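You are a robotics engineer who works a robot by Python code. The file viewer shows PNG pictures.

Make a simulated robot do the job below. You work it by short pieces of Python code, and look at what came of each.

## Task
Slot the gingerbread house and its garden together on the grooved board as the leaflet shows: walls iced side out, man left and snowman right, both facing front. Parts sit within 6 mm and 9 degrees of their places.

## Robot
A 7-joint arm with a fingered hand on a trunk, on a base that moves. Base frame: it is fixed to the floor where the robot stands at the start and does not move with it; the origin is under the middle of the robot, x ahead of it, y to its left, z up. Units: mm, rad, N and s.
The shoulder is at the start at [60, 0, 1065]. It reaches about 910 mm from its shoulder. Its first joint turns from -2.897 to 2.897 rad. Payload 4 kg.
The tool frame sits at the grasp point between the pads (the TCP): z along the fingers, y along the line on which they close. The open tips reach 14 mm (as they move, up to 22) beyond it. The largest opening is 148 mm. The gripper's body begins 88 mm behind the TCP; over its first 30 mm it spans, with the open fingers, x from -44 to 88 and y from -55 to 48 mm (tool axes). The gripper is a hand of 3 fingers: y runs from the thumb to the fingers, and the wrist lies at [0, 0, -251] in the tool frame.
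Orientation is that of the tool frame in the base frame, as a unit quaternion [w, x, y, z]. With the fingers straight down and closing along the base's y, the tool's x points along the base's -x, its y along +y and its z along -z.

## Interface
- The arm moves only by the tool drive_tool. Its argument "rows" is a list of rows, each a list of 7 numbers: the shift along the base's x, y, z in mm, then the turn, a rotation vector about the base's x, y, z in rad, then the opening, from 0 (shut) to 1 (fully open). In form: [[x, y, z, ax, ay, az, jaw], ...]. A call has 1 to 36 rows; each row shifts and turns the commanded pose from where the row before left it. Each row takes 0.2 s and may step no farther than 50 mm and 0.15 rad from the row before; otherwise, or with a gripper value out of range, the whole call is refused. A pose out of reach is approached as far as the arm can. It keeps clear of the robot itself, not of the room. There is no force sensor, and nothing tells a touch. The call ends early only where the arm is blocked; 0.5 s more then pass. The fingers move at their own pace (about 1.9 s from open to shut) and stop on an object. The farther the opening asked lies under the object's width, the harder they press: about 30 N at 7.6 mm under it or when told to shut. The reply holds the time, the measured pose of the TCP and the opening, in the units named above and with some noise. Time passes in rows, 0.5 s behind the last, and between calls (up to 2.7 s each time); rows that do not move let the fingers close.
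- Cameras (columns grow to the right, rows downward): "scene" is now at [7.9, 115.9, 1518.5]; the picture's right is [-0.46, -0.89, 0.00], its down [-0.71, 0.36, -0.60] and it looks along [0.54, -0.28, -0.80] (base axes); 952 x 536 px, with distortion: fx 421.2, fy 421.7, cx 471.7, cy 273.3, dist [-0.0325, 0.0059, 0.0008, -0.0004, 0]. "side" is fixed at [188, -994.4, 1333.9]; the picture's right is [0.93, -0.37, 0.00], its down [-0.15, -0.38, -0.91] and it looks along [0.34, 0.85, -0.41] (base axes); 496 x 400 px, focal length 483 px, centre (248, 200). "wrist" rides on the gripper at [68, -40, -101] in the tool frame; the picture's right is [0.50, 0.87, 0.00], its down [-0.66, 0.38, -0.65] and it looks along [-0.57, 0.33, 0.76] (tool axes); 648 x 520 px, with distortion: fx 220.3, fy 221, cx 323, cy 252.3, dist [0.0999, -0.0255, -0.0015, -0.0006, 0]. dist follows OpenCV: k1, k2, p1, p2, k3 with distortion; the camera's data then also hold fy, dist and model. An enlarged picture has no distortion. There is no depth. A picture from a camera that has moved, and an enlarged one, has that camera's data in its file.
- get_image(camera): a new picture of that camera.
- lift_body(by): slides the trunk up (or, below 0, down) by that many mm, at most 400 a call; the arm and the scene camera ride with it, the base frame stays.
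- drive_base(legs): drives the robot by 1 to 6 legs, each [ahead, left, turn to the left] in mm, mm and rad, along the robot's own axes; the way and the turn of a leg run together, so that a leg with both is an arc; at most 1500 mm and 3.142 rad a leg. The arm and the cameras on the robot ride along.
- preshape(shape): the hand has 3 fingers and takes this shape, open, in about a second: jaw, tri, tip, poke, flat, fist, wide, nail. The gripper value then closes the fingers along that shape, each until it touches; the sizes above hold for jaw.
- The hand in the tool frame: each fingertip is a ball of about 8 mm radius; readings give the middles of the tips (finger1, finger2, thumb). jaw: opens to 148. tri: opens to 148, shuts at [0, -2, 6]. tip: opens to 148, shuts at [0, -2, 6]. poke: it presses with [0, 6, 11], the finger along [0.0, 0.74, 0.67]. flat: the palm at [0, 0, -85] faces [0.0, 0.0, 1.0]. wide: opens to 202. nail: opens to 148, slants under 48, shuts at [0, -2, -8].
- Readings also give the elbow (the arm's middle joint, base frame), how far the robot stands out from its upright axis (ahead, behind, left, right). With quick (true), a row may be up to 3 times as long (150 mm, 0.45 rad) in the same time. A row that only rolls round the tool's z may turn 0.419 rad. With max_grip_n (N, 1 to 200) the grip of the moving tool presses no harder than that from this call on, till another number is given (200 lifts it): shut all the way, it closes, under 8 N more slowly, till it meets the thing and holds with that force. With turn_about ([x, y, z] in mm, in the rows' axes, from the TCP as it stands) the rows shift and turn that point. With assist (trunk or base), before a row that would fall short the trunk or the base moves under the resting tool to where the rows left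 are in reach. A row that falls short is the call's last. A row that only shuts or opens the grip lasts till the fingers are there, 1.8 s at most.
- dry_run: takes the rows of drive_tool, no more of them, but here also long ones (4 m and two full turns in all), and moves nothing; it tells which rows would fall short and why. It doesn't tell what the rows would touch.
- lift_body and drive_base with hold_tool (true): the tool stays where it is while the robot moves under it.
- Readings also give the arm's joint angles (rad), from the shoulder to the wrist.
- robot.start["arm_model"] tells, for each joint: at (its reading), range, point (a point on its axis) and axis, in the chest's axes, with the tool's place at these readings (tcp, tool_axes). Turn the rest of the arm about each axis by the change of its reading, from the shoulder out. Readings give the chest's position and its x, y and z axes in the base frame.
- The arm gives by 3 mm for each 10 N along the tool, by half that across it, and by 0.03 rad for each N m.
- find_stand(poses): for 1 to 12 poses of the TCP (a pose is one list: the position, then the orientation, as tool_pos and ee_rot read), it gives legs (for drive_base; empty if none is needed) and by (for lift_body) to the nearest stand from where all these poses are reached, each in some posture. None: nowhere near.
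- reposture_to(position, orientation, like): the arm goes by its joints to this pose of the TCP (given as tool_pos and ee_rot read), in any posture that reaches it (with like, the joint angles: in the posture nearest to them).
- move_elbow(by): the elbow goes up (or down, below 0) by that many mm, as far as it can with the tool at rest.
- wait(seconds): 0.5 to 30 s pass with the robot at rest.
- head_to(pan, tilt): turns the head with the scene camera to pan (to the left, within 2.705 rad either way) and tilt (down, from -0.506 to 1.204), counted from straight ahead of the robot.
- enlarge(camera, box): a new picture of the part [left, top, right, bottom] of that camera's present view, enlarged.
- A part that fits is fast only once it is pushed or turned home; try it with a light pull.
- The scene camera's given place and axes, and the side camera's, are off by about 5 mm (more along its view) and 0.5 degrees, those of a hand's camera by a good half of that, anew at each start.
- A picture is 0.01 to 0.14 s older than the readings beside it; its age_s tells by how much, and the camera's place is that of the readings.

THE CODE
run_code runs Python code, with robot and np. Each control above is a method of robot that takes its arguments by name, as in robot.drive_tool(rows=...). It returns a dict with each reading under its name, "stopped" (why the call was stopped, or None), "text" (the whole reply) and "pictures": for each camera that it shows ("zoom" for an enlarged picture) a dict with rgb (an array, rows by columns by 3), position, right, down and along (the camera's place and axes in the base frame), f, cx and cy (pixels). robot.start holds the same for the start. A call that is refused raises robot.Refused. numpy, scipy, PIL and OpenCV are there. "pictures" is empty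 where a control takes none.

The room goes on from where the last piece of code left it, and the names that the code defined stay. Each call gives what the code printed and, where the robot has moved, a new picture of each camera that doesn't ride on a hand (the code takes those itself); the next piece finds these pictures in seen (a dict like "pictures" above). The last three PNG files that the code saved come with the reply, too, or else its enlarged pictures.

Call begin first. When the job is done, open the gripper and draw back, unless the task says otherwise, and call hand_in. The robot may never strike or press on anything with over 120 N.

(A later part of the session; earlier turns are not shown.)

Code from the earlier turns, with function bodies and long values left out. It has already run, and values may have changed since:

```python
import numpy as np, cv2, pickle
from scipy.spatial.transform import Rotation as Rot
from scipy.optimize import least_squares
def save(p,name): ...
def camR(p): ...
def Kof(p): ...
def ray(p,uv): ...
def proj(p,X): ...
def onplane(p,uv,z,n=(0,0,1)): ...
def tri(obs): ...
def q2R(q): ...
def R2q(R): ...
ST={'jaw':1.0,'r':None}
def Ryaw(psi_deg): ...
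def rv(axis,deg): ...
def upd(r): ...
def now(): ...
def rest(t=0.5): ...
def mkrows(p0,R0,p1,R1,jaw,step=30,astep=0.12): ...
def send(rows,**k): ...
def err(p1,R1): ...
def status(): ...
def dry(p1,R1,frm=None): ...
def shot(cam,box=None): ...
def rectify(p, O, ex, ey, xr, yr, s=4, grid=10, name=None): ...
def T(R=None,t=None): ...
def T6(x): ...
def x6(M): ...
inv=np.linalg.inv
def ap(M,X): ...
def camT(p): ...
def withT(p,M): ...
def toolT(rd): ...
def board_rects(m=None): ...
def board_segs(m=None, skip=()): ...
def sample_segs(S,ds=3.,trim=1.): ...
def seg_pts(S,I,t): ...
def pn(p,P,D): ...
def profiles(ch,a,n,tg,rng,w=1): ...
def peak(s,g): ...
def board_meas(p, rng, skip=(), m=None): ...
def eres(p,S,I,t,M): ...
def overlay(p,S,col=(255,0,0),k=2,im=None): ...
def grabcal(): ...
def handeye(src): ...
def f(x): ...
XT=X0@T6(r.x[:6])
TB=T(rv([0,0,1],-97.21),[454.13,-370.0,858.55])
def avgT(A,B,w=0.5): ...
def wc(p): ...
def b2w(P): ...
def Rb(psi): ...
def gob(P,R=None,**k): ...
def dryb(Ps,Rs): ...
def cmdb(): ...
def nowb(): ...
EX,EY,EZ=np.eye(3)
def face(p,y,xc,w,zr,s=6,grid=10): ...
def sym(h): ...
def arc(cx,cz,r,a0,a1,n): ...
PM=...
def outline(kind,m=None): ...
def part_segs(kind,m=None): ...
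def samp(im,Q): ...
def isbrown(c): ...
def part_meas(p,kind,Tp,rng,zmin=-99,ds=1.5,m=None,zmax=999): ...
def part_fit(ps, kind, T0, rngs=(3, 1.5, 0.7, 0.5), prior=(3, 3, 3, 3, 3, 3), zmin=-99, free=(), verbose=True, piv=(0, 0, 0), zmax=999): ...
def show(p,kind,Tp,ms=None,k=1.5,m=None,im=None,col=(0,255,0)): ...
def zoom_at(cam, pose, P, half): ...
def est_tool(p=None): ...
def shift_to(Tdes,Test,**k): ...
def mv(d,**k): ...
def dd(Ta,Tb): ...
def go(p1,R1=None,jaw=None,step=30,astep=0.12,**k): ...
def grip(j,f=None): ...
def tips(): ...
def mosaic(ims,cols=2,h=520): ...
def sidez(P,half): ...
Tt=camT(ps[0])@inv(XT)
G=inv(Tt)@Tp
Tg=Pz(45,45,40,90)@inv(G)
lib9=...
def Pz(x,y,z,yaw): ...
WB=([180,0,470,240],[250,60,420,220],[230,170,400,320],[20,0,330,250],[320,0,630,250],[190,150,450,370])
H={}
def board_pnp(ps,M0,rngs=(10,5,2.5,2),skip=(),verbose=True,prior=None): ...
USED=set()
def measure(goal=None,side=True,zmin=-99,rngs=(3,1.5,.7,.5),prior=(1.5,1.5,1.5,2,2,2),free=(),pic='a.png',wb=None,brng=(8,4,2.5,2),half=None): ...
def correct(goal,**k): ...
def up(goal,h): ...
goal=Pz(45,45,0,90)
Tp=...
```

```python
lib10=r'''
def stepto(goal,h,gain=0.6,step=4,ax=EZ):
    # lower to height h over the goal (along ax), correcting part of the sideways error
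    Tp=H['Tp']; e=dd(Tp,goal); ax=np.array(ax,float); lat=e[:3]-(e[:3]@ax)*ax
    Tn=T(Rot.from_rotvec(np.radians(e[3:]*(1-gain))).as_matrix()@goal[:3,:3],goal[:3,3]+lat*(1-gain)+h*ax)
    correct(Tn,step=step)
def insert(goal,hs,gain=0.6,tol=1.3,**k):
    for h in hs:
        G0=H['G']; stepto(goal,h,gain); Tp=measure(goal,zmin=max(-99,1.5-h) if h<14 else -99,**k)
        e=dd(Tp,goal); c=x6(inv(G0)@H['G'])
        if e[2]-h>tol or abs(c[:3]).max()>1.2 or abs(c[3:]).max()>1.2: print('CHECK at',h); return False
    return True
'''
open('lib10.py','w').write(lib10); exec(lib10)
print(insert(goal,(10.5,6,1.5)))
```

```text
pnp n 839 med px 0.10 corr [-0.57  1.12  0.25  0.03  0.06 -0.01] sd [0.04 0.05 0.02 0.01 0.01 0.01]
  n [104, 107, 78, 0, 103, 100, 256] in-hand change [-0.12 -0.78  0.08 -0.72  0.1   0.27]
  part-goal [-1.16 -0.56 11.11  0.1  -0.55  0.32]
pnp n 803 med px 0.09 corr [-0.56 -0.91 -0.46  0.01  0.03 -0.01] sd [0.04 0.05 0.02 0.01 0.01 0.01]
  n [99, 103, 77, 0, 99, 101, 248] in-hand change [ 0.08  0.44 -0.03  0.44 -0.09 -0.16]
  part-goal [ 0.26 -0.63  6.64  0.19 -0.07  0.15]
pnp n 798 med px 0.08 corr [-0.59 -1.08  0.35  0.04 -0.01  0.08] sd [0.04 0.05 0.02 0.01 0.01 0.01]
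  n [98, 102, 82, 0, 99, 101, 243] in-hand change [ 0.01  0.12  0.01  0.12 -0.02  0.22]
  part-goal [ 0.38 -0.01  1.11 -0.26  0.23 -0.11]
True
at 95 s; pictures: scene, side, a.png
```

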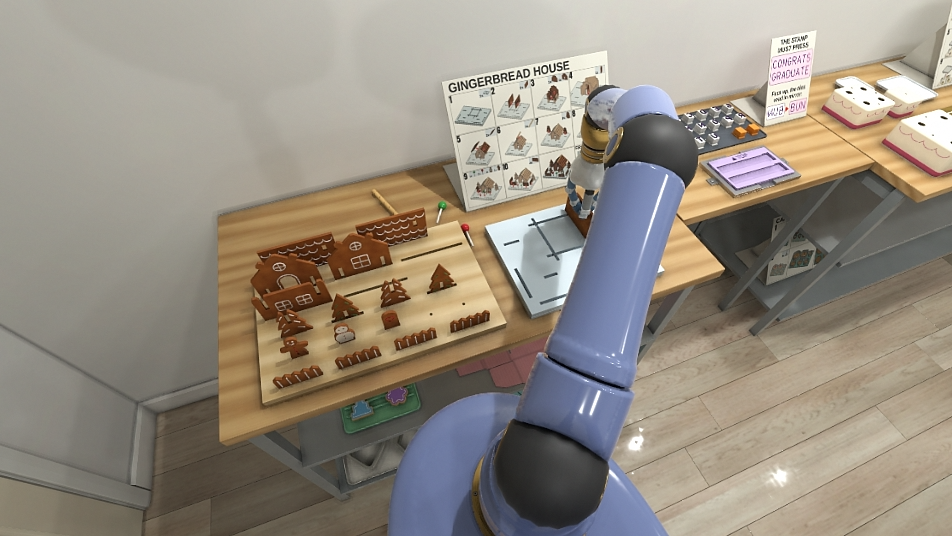

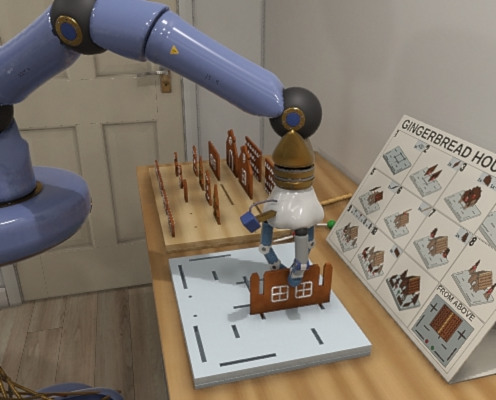

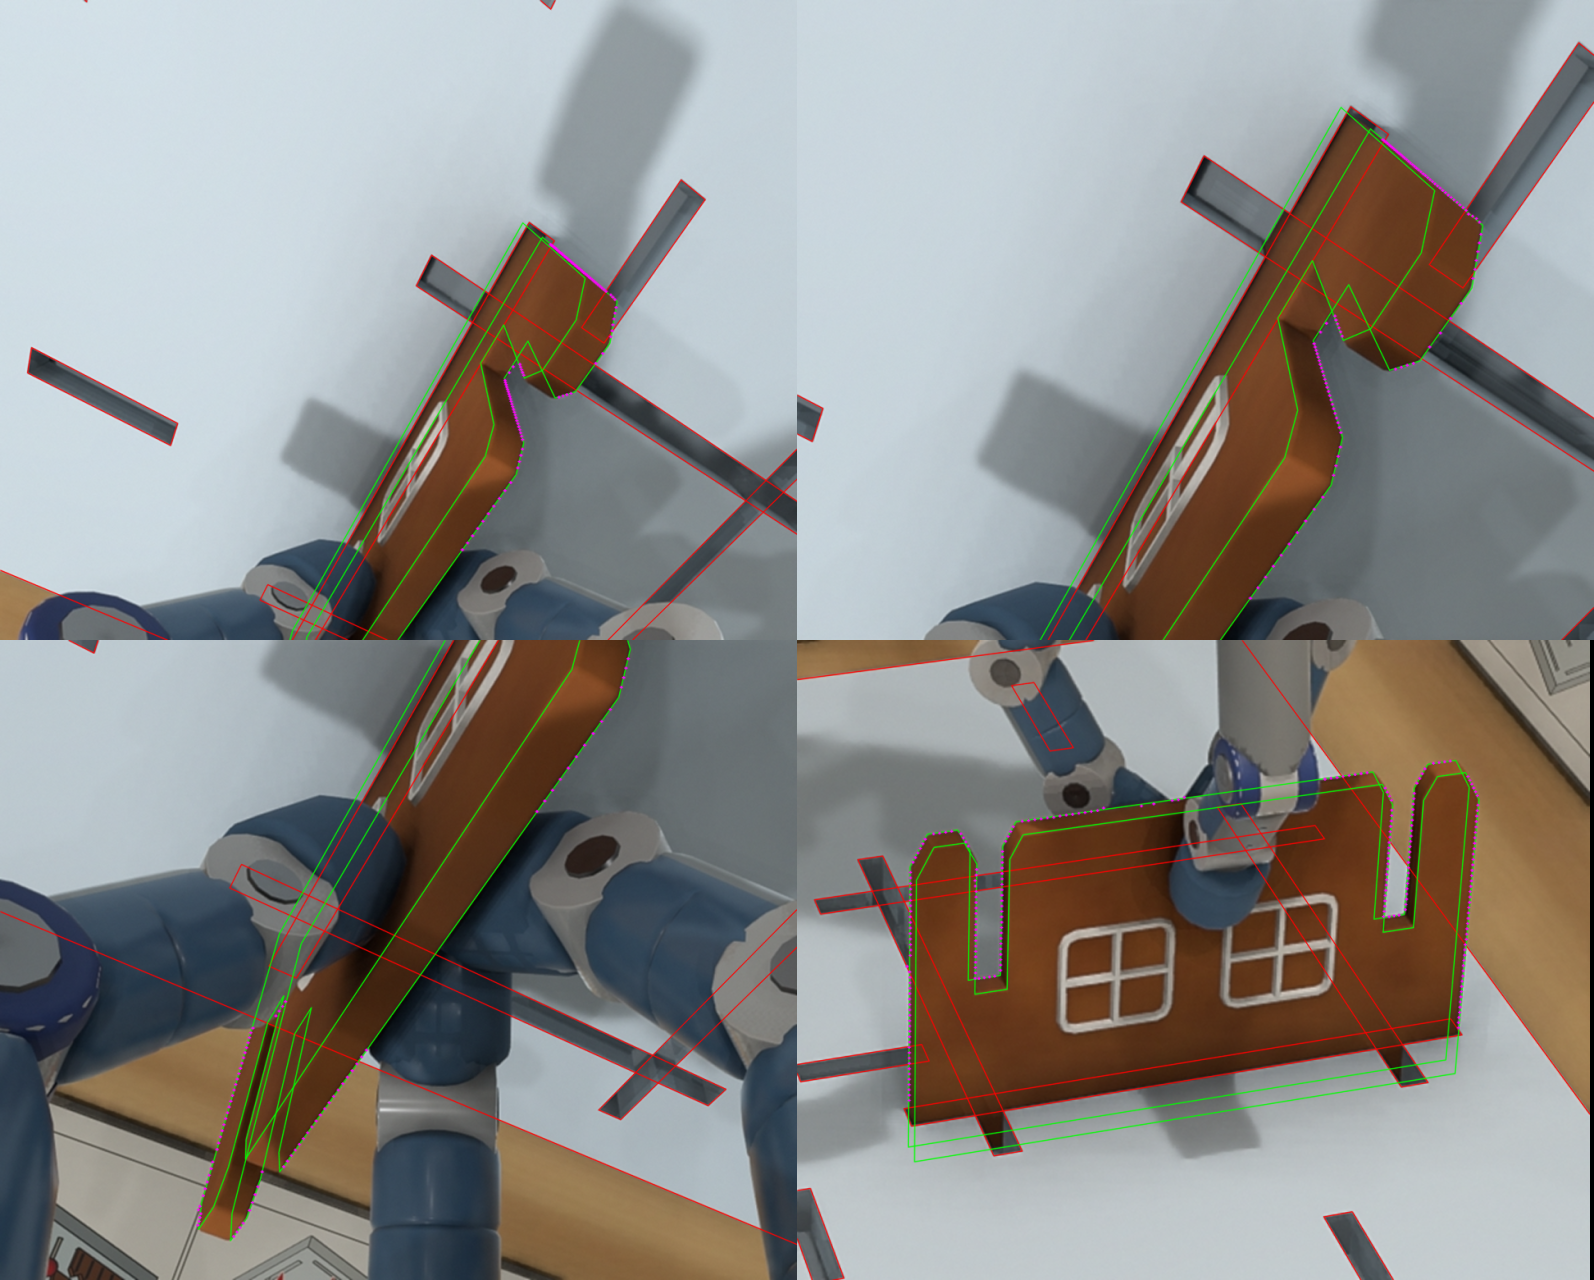

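```python
stepto(goal,-0.7); Tp=measure(goal,zmin=1.5,pic=None)
grip(0.22); rest(); tips()
Tp=measure(goal,zmin=1.5,pic=None)
mv([0,0,30],step=8); mv([0,0,60]); rest()
PLACED={'wallR':('wall',Tp)}; USED.add('wallR')
ps=[wc(shot('wrist',b)) for b in WB]; M,bm=board_pnp(ps,camT(ps[0]),skip=USED); ps=[withT(p,M) for p in ps]+[sidez([45,45,35],70)]
Tp,m,ms=part_fit(ps,'wall',Tp,zmin=1.5); print(dd(Tp,goal)); save(show(ps[-1],'wall',Tp,ms[-1]),'a.png')
```

```text
pnp n 795 med px 0.08 corr [ 0.3  -0.96 -0.55  0.04 -0.02  0.1 ] sd [0.04 0.05 0.02 0.01 0.01 0.01]
  n [98, 100, 78, 0, 100, 103, 241] in-hand change [ 0.17 -0.26  0.26 -0.26 -0.11 -0.01]
  part-goal [ 0.36 -0.34  0.25 -0.1  -0.07 -0.12]
w 33.9 [[19.3, 11.8, 5.3], [-21.3, 12.1, 6.1], [-0.2, -24.2, 6.2]]
pnp n 882 med px 0.08 corr [-0.48 -0.05 -0.05  0.03 -0.02  0.12] sd [0.04 0.04 0.02 0.01 0.01 0.01]
  n [104, 97, 100, 4, 108, 124, 254] in-hand change [ 0.37  0.15  0.96 -0.11 -0.03  0.07]
  part-goal [ 0.22 -0.29  0.23 -0.11 -0.14 -0.05]
pnp n 1440 med px 0.07 corr [-0.53  0.34  0.47  0.06  0.01  0.09] sd [0.05 0.07 0.03 0.02 0.01 0.01]
wall n [163, 138, 65, 61, 111, 73, 271] med 0.07 pose [45.05 44.78  0.16 -0.17  0.02 89.95] d [ 0.07  0.18 -0.06  0.04  0.    0.01] sd [0.04 0.11 0.05 0.09 0.04 0.02] {}
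[ 0.05 -0.22  0.16 -0.12 -0.1  -0.05]
at 101 s; pictures: scene, side, a.png
```

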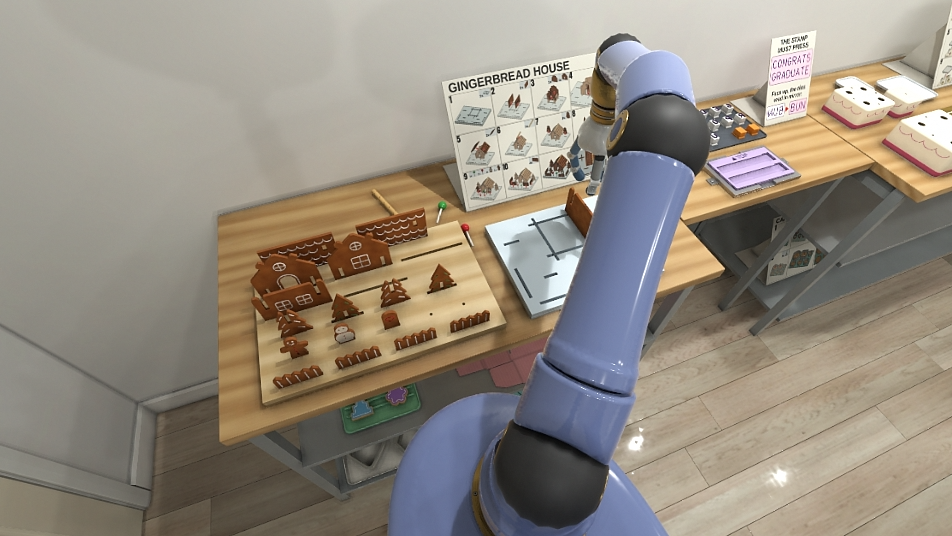

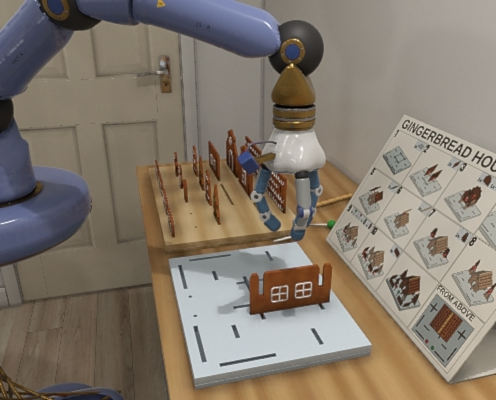

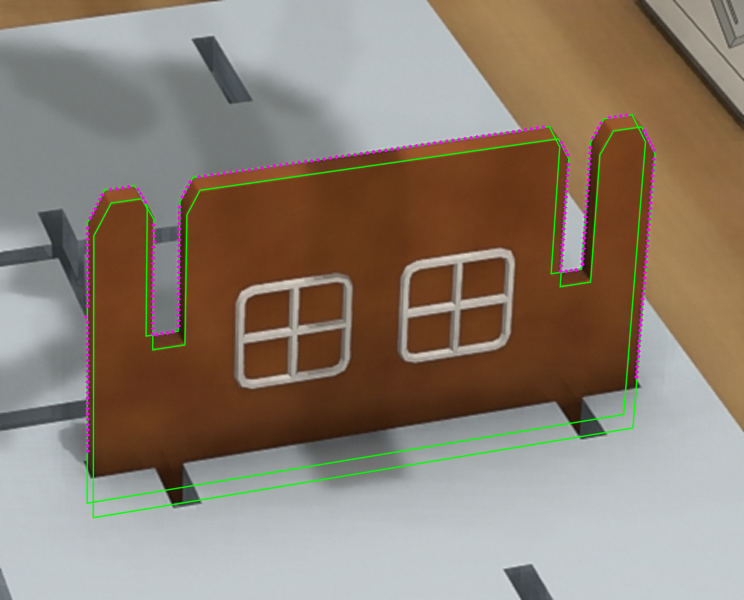

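```python
lib11=r'''
RB=([180,0,470,240],[250,60,420,220],[230,170,400,320])
def rackfit(kind,T0,prior=(1.5,1.5,1,1,.5,.5),zmin=3,pic='a.png',rngs=(3,1.5,.7,.5),piv=(0,0,0),wb=None):
    ps=[wc(shot('wrist',b)) for b in (wb or RB)]; Tt=camT(ps[0])@inv(XT)
    if T0 is None: T0=Tt@H['G']
    Tp,m,ms=part_fit(ps,kind,T0,zmin=zmin,prior=prior,verbose=False,rngs=rngs,piv=piv)
    print('  rackfit n',[len(a[0]) for a in ms],'part',dd(Tp,T0))
    H.update(kind=kind,G=inv(Tt)@Tp,Tt=Tt,Tp=Tp,ps=ps)
    if pic:
        sd=sidez((Tt[:3,3]+ap(Tp,[0,0,20]))/2,70)
        save(mosaic([show(ps[i],kind,Tp,ms[i]) for i in range(3)]+[show(sd,kind,Tp)],h=450),pic)
    return Tp,Tt
def approach(kind,Tr,Gt,jaw=0.2,hs=(60,25),zmin=3):
    # Tr: part in the rack ; Gt: tool in the part frame
    des=Tr@Gt
    gob(des[:3,3]+[0,0,hs[0]],des[:3,:3],jaw=jaw,step=20); rest()
    shift_to(up(des,hs[1]),est_tool(),step=12); rest()
    Tp,Tt=rackfit(kind,Tr,pic=None,zmin=zmin)
    des=T(Tr[:3,:3],[Tp[0,3],Tp[1,3],Tr[2,3]])@Gt; print('  above',dd(Tt,des))
    shift_to(des,Tt,step=8); rest()
    Tp,Tt=rackfit(kind,Tr,zmin=zmin); des=T(Tr[:3,:3],Tp[:3,3])@Gt; e=dd(Tt,des); print('  at',e)
    if abs(e[:3]).max()>0.9:
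        shift_to(des,Tt); rest(); Tp,Tt=rackfit(kind,Tr,zmin=zmin); des=T(Tr[:3,:3],Tp[:3,3])@Gt; print('  at',dd(Tt,des))
def take(piv,f=15,lift=24,zmin=3,close=0.0):
    kind=H['kind']; H['piv']=piv
    grip(0.12,f); grip(close,f); rest(); tips()
    rackfit(kind,None,pic=None,zmin=zmin,prior=(1,1,1,1,1,1),piv=piv)
    mv([0,0,16],step=4); mv([0,0,lift],step=8); rest(); tips()
    rackfit(kind,None,prior=(2,2,2,3,3,3),piv=piv,rngs=(4,2,1,.5),zmin=-99)
'''
open('lib11.py','w').write(lib11); exec(lib11)
s=open('lib9.py').read().replace('h=640','h=480').replace("H={}   # held part: kind, G (part in tool), piv","H=globals().get('H',{})").replace("USED=set()","USED=globals().get('USED',set())").replace("M,bm=board_pnp(ps,camT(ps[0]),rngs=brng,skip=USED); ps=[withT(p,M) for p in ps]","M,bm=board_pnp(ps,camT(ps[0]),rngs=brng,skip=USED,verbose=False); print('  board n',sum(len(a[0]) for a in bm),'vs arm',dd(M,camT(ps[0]))[:3],end=''); ps=[withT(p,M) for p in ps]")
open('lib9.py','w').write(s); exec(s)
gob([-170,0,200],Ryaw(135)); gob([-600,49.5,190],Ryaw(90))
approach('wall',Pz(-600,46,0,0),T(Ryaw(90),[0,3.3,66]))
```

```text
rackfit n [130, 116, 107] part [ 0.56  0.79  0.51 -0.03  0.15  0.05]
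  above [-0.31  0.28 24.25  0.19 -0.07 -0.23]
  rackfit n [102, 101, 112] part [ 0.    1.53 -0.05 -0.03  0.19  0.15]
  at [ 0.29 -1.11 -1.56  0.16 -0.09  0.34]
  rackfit n [110, 102, 104] part [ 0.31  0.78  0.56 -0.09  0.13  0.09]
  at [ 0.39  0.69 -0.07 -0.19 -0.05 -0.05]
at 112 s; pictures: scene, side, a.png
```

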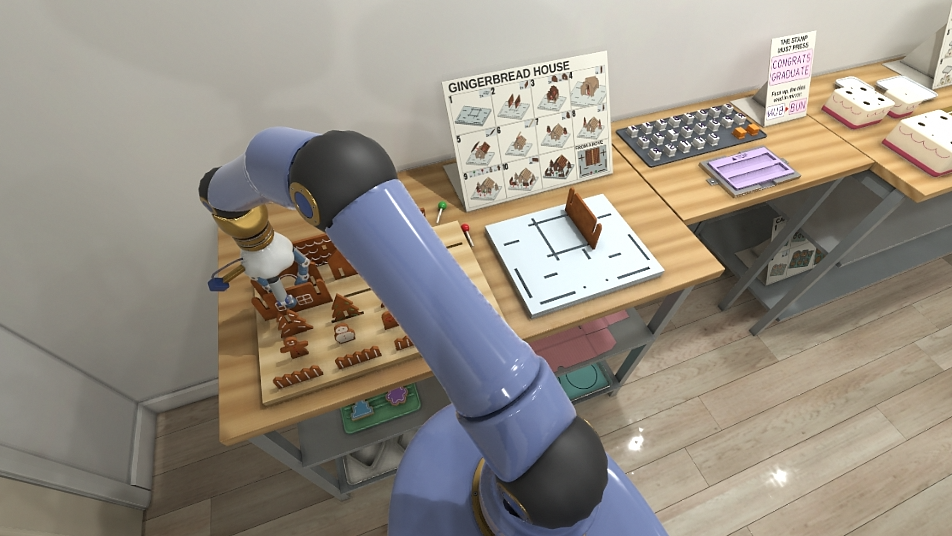

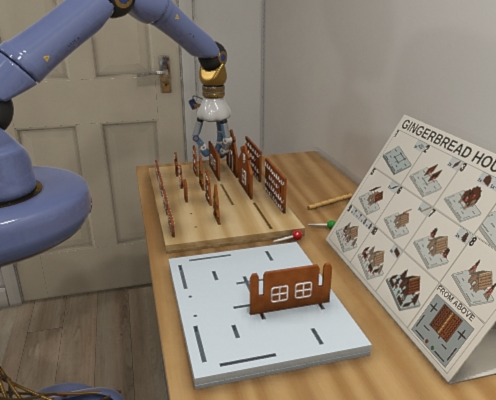

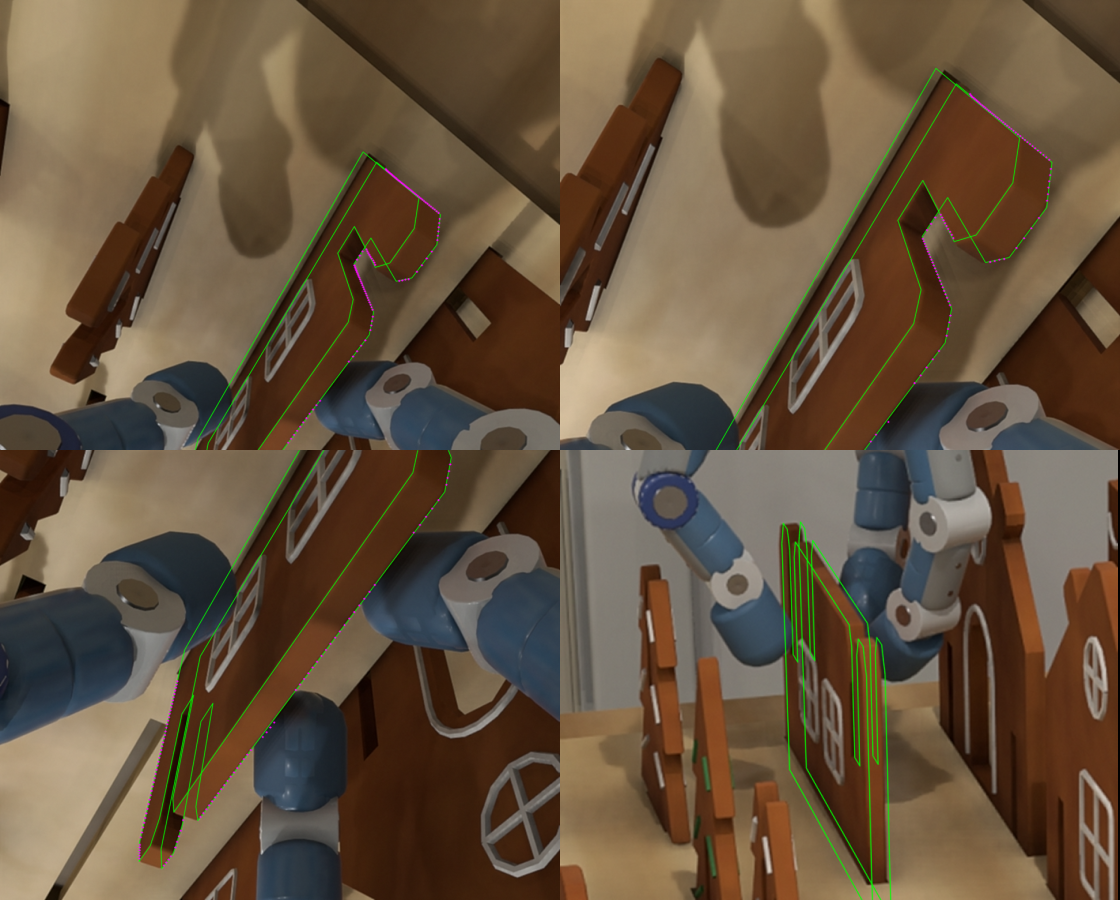

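```python
take((0,0,60)); print('G',x6(H['G']))
mv([0,-8,110])
goal=Pz(-45,45,0,-90); Tg=up(goal,40)@inv(H['G'])
print(dryb([[-250,20,215],Tg[:3,3]+[0,0,70],Tg[:3,3]-[0,0,40]],[Ryaw(30),Tg[:3,:3],Tg[:3,:3]]))
gob([-250,20,215],Ryaw(30)); gob(Tg[:3,3]+[0,0,70],Tg[:3,:3]); gob(Tg[:3,3],Tg[:3,:3],step=12); rest(); status()
measure(goal,pic=None)
for h in (22,17,14.5):
    stepto(goal,h,gain=1 if h>20 else 0.7,step=6); Tp=measure(goal,pic='b.png')
```

```text
w 4.6 [[5.6, 6.1, 4.7], [-6.0, 5.6, 5.0], [-0.2, -11.8, 5.3]]
  rackfit n [108, 103, 94] part [-0.03  0.74  0.86 -0.41 -0.04 -0.  ]
w 4.1 [[5.6, 6.1, 4.7], [-6.0, 5.6, 5.0], [-0.2, -11.8, 5.3]]
  rackfit n [150, 148, 87] part [ 0.9   3.37  0.91  3.51 -0.85 -0.34]
G [ -0.42   0.33  64.16  -0.31 179.21  -5.  ]
every row is in reach
fingertips at the last pose, as now bent (base frame): [[511.0, -341.0, 916.0], [500.0, -340.0, 916.0], [508.0, -324.0, 916.0]]
pos [507.3, -336.6, 960.4] q [-0.029, 0.998, -0.063, 0.006] w 4.0 tips [[4.7, 5.7, 3.8], [-5.8, 6.9, 4.1], [-0.2, -11.8, 5.3]] 
  J [0.571, 0.805, -0.166, 1.302, 0.197, 1.072, 0.913] elbow [284.9, -150.7, 1343.1] chest [-0.8, 0.3, 1135.0] base [1.0, 2.4, 0.002] t 125.5
  board n 1119 vs arm [-0.48 -0.06  0.72]  n [170, 173, 108, 23, 154, 139, 340] in-hand change [ 0.08  1.08 -0.98  0.88 -0.12 -0.45]
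  part-goal [ 2.77  3.6  37.55 -0.3  -0.83 -0.68]
  board n 787 vs arm [-0.08 -0.02 -0.48]  n [165, 166, 108, 19, 147, 141, 249] in-hand change [-0.01 -0.03 -0.12 -0.04  0.02 -0.02]
  part-goal [-0.4  -1.2  21.33  0.02  0.16 -0.18]
  board n 806 vs arm [0.58 0.09 0.53]  n [156, 166, 106, 22, 141, 139, 248] in-hand change [ 0.   -0.01  0.02 -0.01 -0.01  0.  ]
  part-goal [-0.02 -0.12 16.91  0.01  0.17 -0.18]
  board n 782 vs arm [-0.01  0.49 -0.95]  n [155, 161, 104, 24, 138, 140, 251] in-hand change [-0.   -0.05 -0.05 -0.05  0.    0.01]
  part-goal [-0.41 -0.   14.41 -0.17 -0.24  0.32]
at 129 s; pictures: scene, side, a.png, b.png
```

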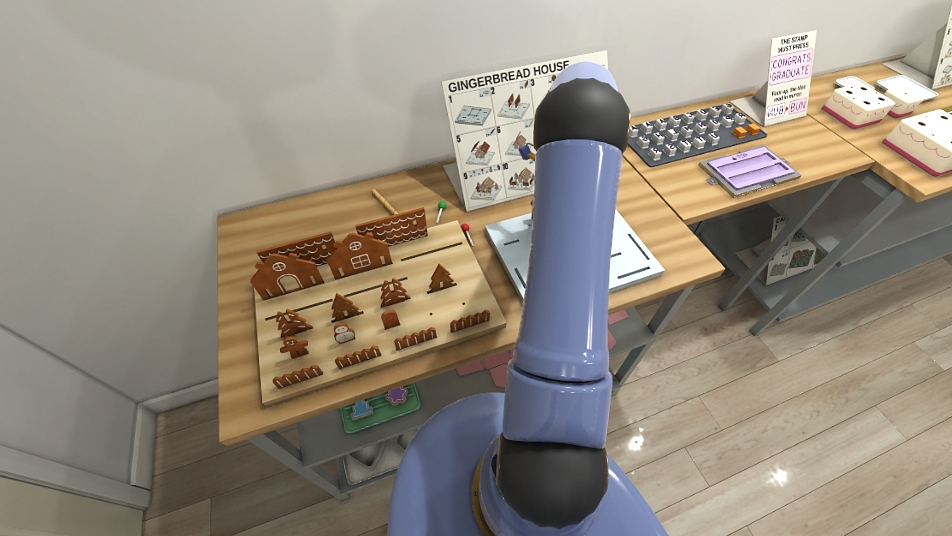

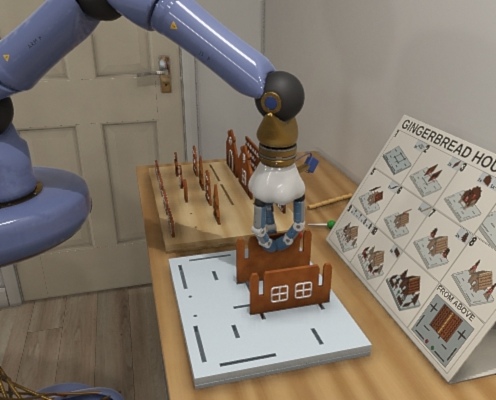

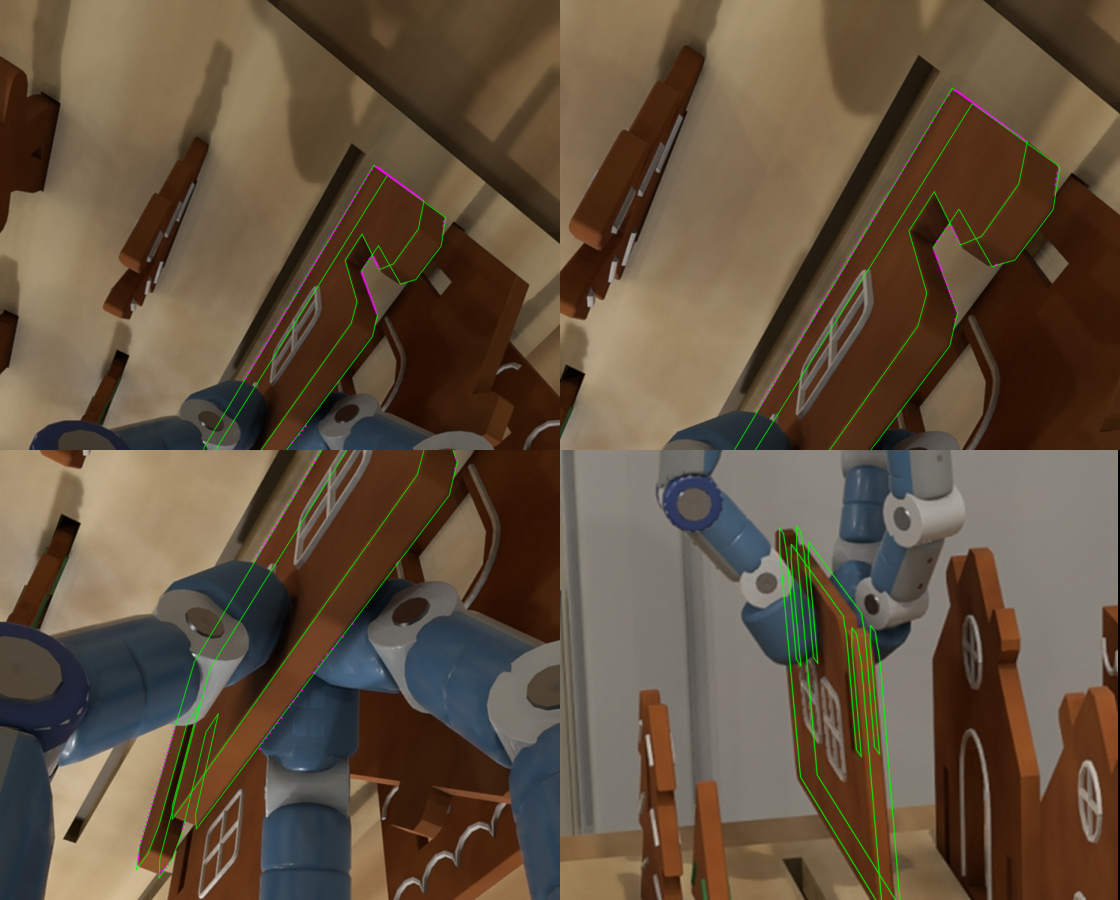

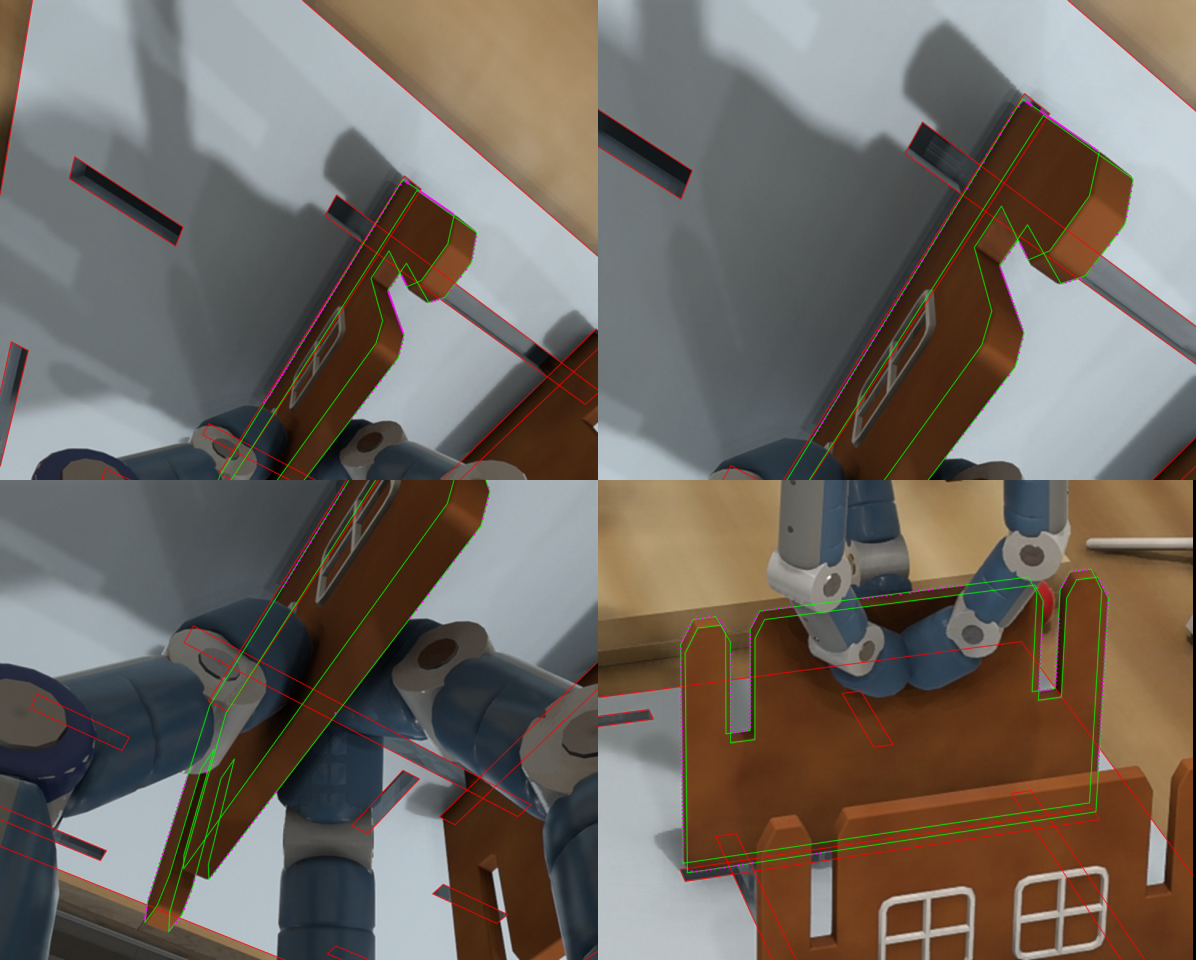

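```python
lib12=r'''
def check(kind,goal,Tp=None,zmin=1.5,half=None,pic='c.png',wb=None):
    ps=[wc(shot('wrist',b)) for b in (wb or WB)]; M,bm=board_pnp(ps,camT(ps[0]),skip=USED,verbose=False)
    hh=outline(kind)[0]; c=ap(goal,[0,0,(hh[:,1].max()+hh[:,1].min())/2])
    ps=[withT(p,M) for p in ps]+[sidez(c,half or max(35,np.ptp(hh[:,1])*0.65,np.ptp(hh[:,0])*0.55))]
    Tp,m,ms=part_fit(ps,kind,goal if Tp is None else Tp,zmin=zmin,verbose=False); print('  FINAL',kind,dd(Tp,goal),'n',[len(a[0]) for a in ms])
    if pic: save(mosaic([show(ps[0],kind,Tp,ms[0]),show(ps[-1],kind,Tp,ms[-1])],h=450),pic)
    return Tp
def finish(name,goal,jaw=0.22,zmin=1.5,rise=(30,60),seat=-0.6):
    stepto(goal,seat); Tp=measure(goal,zmin=zmin,pic=None)
    grip(jaw); rest(); Tp=measure(goal,zmin=zmin,pic=None)
    mv([0,0,rise[0]],step=8); mv([0,0,rise[1]]); rest(); USED.add(name)
    PLACED[name]=(H['kind'],check(H['kind'],goal,Tp,zmin))
'''
open('lib12.py','w').write(lib12); exec(lib12)
if insert(goal,(10.5,6,1.5),pic=None): finish('wallL',goal)
```

```text
board n 730 vs arm [0.72 0.34 0.24]  n [98, 103, 83, 1, 97, 106, 233] in-hand change [-0.   -0.    0.01 -0.   -0.    0.01]
  part-goal [ 0.17 -0.09 10.44 -0.16 -0.24  0.33]
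  board n 740 vs arm [-0.15 -0.04  0.15]  n [101, 96, 83, 0, 104, 106, 227] in-hand change [ 0.01 -0.02 -0.09 -0.01 -0.    0.1 ]
  part-goal [-0.48  0.32  6.71 -0.    0.23 -0.07]
  board n 710 vs arm [ 0.47 -0.38  1.11]  n [91, 95, 84, 0, 91, 107, 226] in-hand change [ 0.03  0.07  0.05  0.07 -0.03  0.01]
  part-goal [-0.45  0.02  1.12 -0.03  0.16 -0.05]
  board n 707 vs arm [-0.71  0.37  0.46]  n [103, 102, 82, 1, 104, 106, 225] in-hand change [ 0.29 -0.17  0.06 -0.17 -0.28 -0.09]
  part-goal [-0.36  0.41  0.2   0.15  0.15 -0.14]
  board n 793 vs arm [-0.7   0.35  0.43]  n [106, 95, 101, 4, 110, 126, 194] in-hand change [-0.03  0.1   0.24  0.05  0.02  0.04]
  part-goal [-0.26  0.42  0.21  0.18  0.1  -0.1 ]
  FINAL wall [-0.31  0.6   0.29  0.34  0.14 -0.07] n [178, 141, 74, 67, 119, 88, 234]
at 138 s; pictures: scene, side, c.png
```

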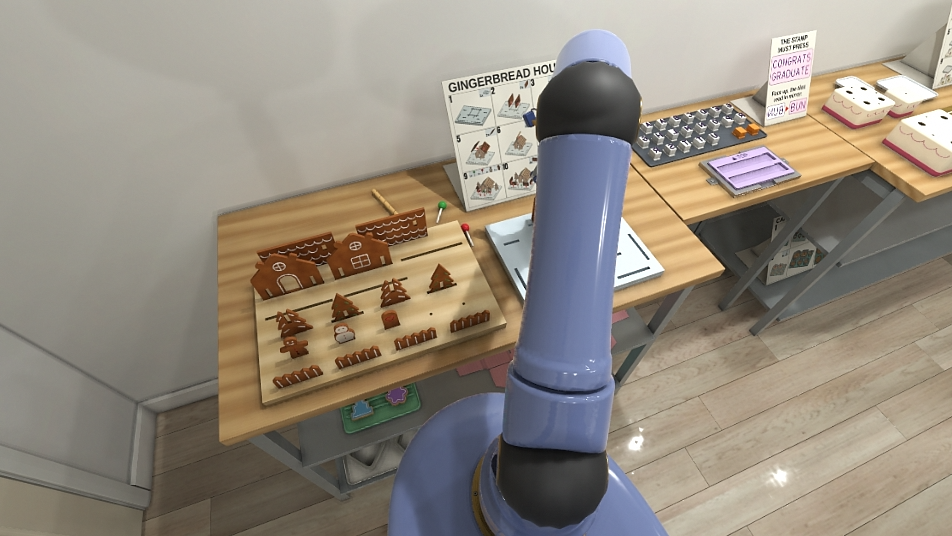

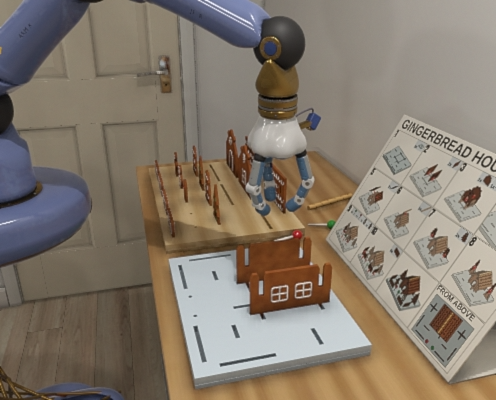

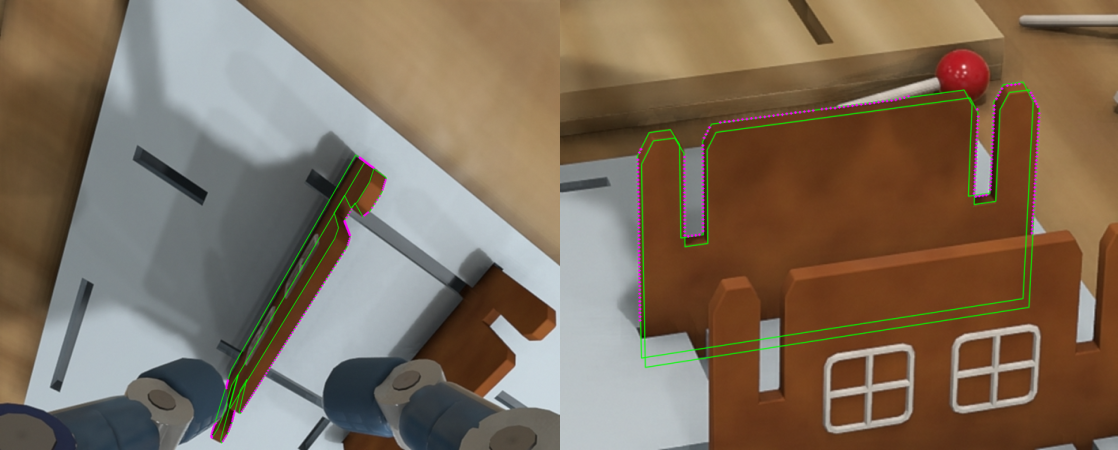

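```python
print(ST['r']['stands out'])
PM['gable'].update(t=5.6,w=62.85,s=3.85)
gob([-250,20,200],Ryaw(45)); gob([-454.5,101,190],Ryaw(90))
approach('gable',Pz(-454.5,98,0,0),T(Ryaw(90),[0,3.0,107]),hs=(60,28))
```

```text
[598.0, 285.0, 305.0, 405.0]
  rackfit n [119, 89, 69] part [-1.05  0.48 -0.17  0.03  0.19  0.05]
  above [-0.01 -0.92 26.98  0.21  0.27  0.23]
  rackfit n [90, 78, 80] part [ 0.13  0.32 -0.82  0.07  0.03  0.02]
  at [-0.74  1.27  0.14 -0.17 -0.23 -0.32]
  rackfit n [85, 80, 68] part [-0.48  0.66 -0.67  0.06  0.05 -0.  ]
  at [-0.21  0.19  0.93 -0.03  0.22  0.15]
at 148 s; pictures: scene, side, a.png
```

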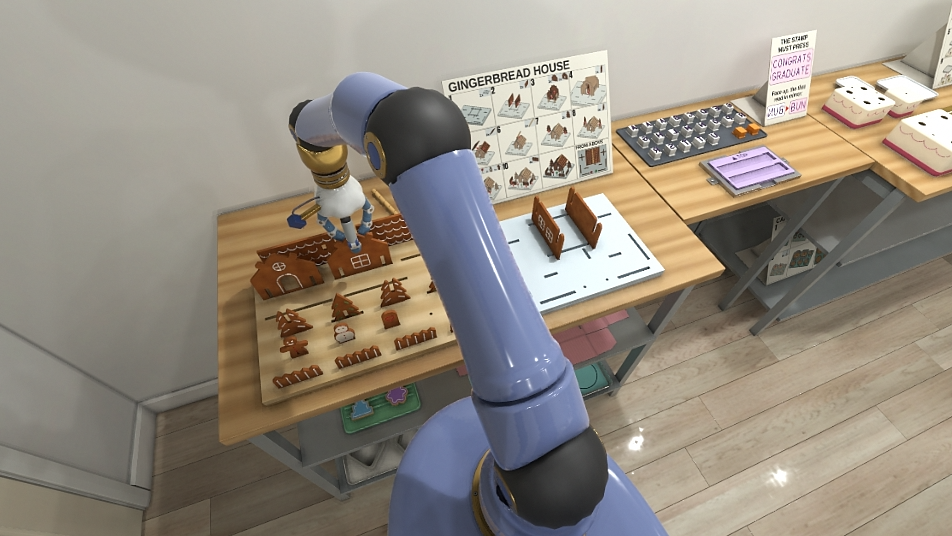

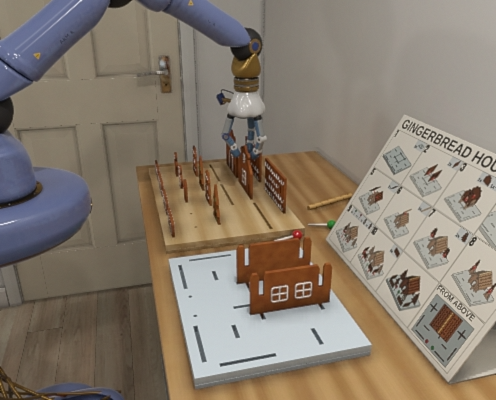

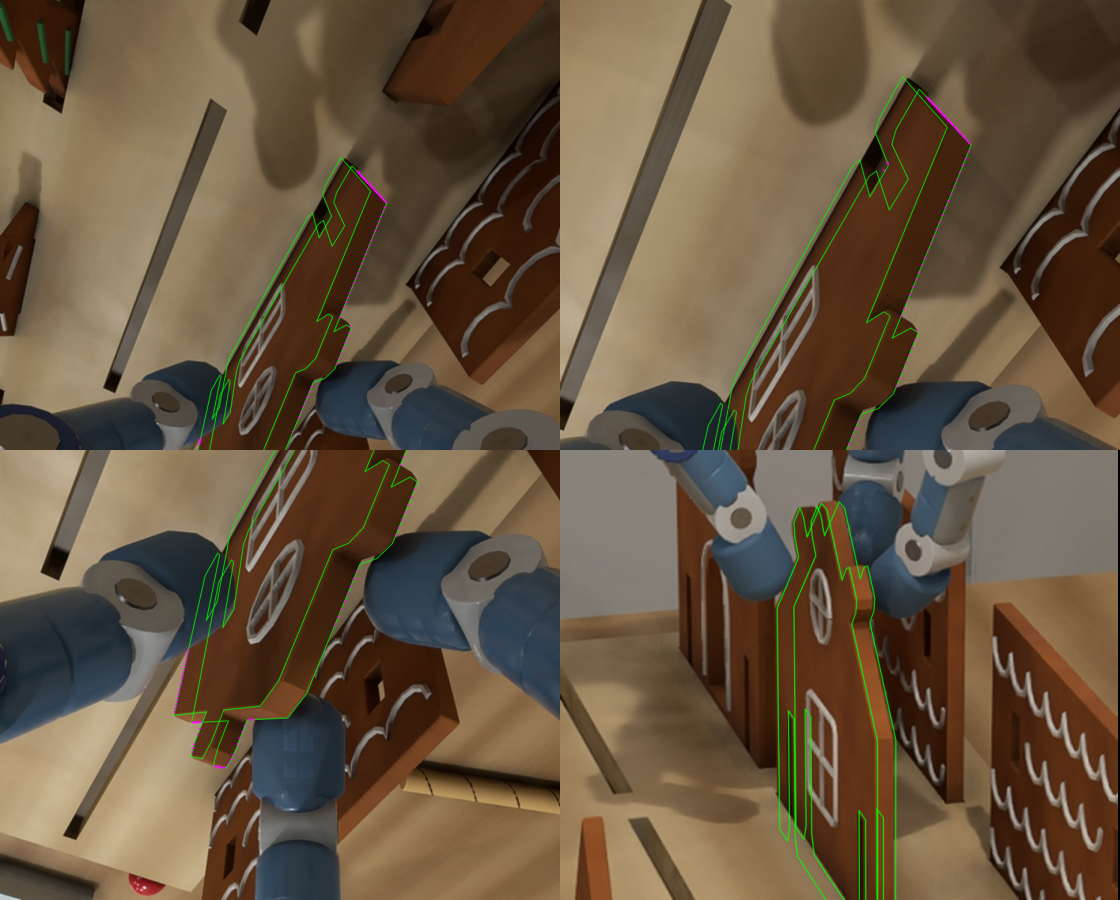

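```python
take((0,0,101)); print('G',x6(H['G']))
gob([-454.5,80,225],Ryaw(90)); gob([-330,40,225],Ryaw(90))
lib13=r'''
def base_move(dxb,dyb=0):
    # shift the base along the board's axes; the arm rides along
    r0=ST['r']; th=r0['robot x, y, heading'][2]; d=TB[:3,:3]@np.array([dxb,dyb,0.]); l=rv(EZ,-np.degrees(th))@d
    p0,R0=now(); c0,CR=ST['cmd']
    r=upd(robot.drive_base(legs=[[float(l[0]),float(l[1]),0.]])); rest(1.0)
    p1,R1=now(); ST['cmd']=(p1+c0-p0,R1@R0.T@CR); print('base',r0['robot x, y, heading'],'->',ST['r']['robot x, y, heading'],'tool moved',TB[:3,:3].T@(p1-p0),r['stopped'])
'''
open('lib13.py','w').write(lib13); exec(lib13)
base_move(150); status()
goal=Pz(0,95,0,180); Tg=up(goal,105)@inv(H['G'])
print(dryb([[-170,40,225],[-100,50,225],Tg[:3,3],Tg[:3,3]-[0,0,105]],[Ryaw(0),Ryaw(-60),Tg[:3,:3],Tg[:3,:3]]))
```

```text
w 5.7 [[4.9, 5.5, 4.9], [-6.2, 5.5, 4.9], [0.0, -11.4, 5.9]]
  rackfit n [84, 80, 62] part [ 0.21  0.55  0.85  0.44  0.11 -0.03]
w 5.5 [[5.3, 4.7, 5.0], [-6.2, 5.5, 4.9], [0.4, -11.8, 6.1]]
  rackfit n [184, 181, 65] part [-0.08  2.35 -0.32  1.59 -0.05  1.  ]
G [ -0.75  -0.23 107.39   1.28 179.86  -3.32]
base [1.0, 2.4, 0.002] -> [-15.4, -152.6, 0.001] tool moved [152.29   0.11   0.3 ] None
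pos [518.8, -199.9, 1081.6] q [0.001, 0.752, 0.659, -0.001] w 4.9 tips [[4.3, 4.8, 4.9], [-6.2, 4.6, 3.9], [0.4, -11.8, 6.1]] 
  J [0.236, 0.421, 0.176, 1.564, -0.08, 1.164, 0.089] elbow [207.5, -183.6, 1429.2] chest [-18.7, -151.0, 1133.0] base [-15.4, -152.6, 0.001] t 158.6
every row is in reach
fingertips at the last pose, as now bent (base frame): [[541.0, -388.0, 958.0], [543.0, -377.0, 959.0], [559.0, -385.0, 958.0]]
at 159 s; pictures: scene, side, a.png
```

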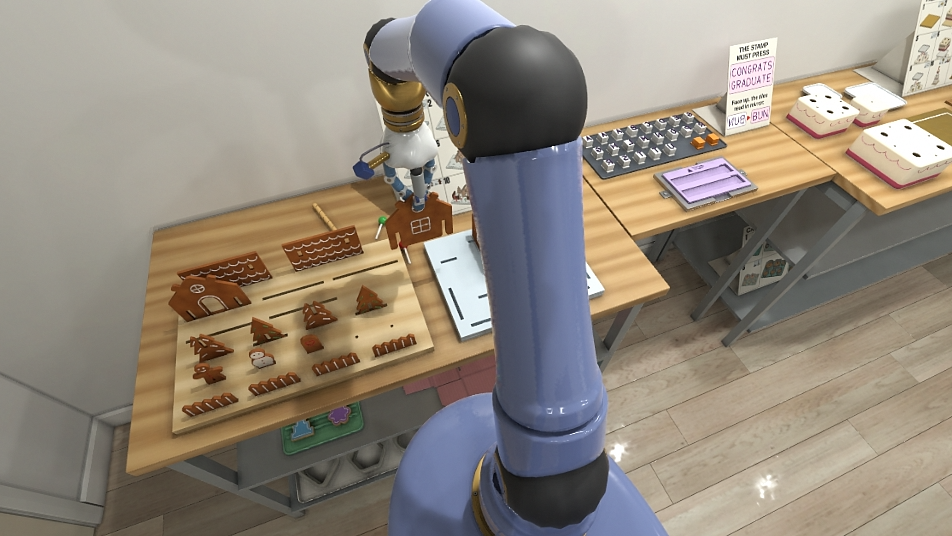

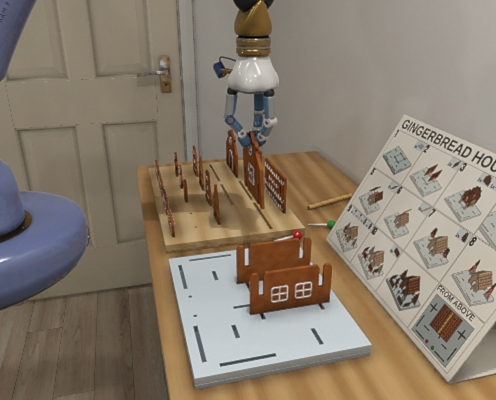

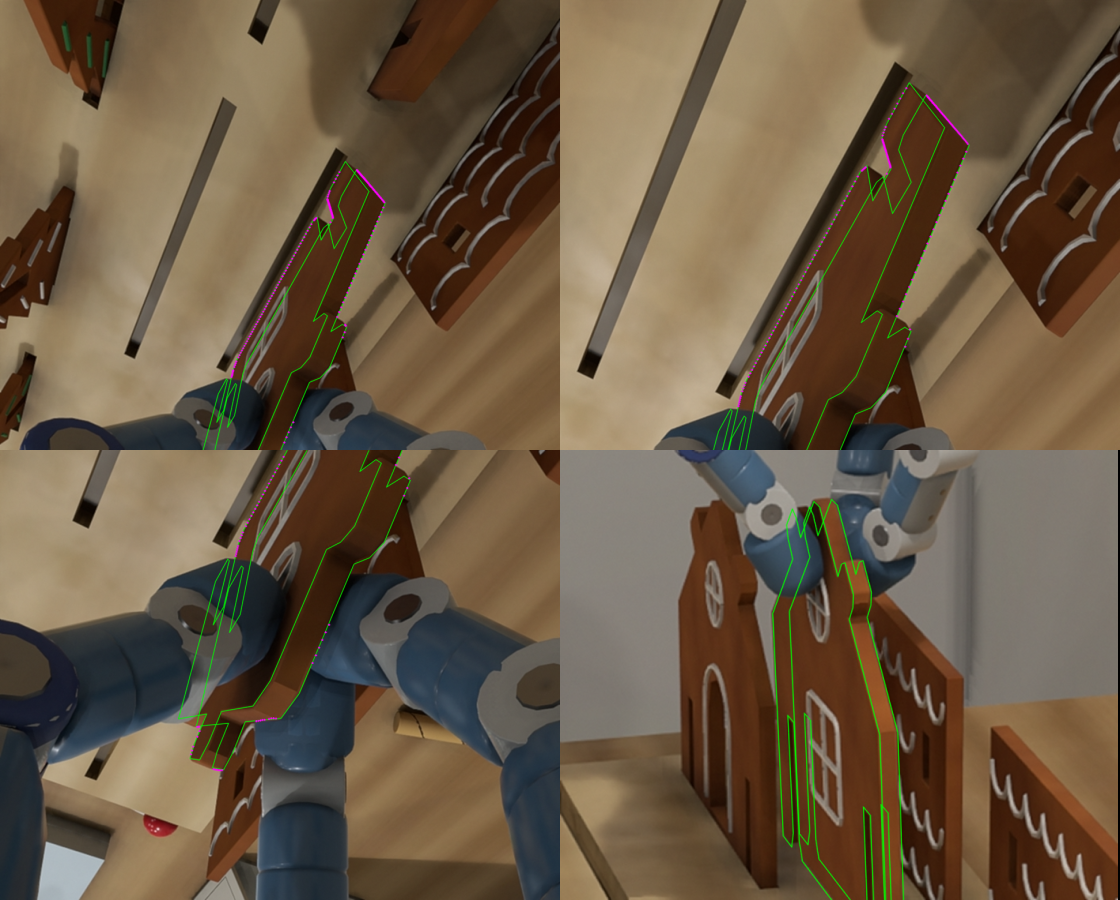

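```python
gob([-170,40,225],Ryaw(0)); gob([-100,50,225],Ryaw(-60)); gob(Tg[:3,3]+[0,0,5],Tg[:3,:3],step=20); rest(); status()
Tp=measure(goal,free=('t','w','ap','t0','t1','th','s','st','sl'),brng=(12,6,3,2),rngs=(4,2,1,.5))
```

```text
pos [546.3, -382.5, 1072.3] q [0.012, -0.655, 0.756, -0.013] w 4.9 tips [[4.3, 4.8, 4.9], [-6.2, 4.6, 3.9], [0.4, -11.8, 6.1]] 
  J [0.157, 0.674, -0.476, 1.239, 0.318, 1.267, 2.658] elbow [268.5, -199.7, 1378.7] chest [-18.7, -151.1, 1133.0] base [-15.4, -152.6, 0.001] t 166.3
  board n 1438 vs arm [ 0.29 -0.43 -0.13]gable n [141, 140, 61, 30, 119, 86, 190] med 0.03 pose [  1.17  94.72 107.72  -0.39   1.71 179.44] d [-0.08  0.17  0.99  0.96  0.39 -0.39] sd [0.07 0.04 0.1  0.03 0.04 0.03] {'t': 5.51, 'w': 62.64, 'ap': 121.42, 't0': 29.61, 't1': 44.74, 'th': 11.05, 's': 2.69, 'st': 35.0, 'sl': 41.97}
  n [141, 140, 61, 30, 119, 86, 190] in-hand change [-0.75  1.87  1.    0.96  0.39 -0.39]
  part-goal [  1.17  -0.28 107.72  -1.09  -0.25  -0.56]
at 166 s; pictures: scene, side, a.png
```

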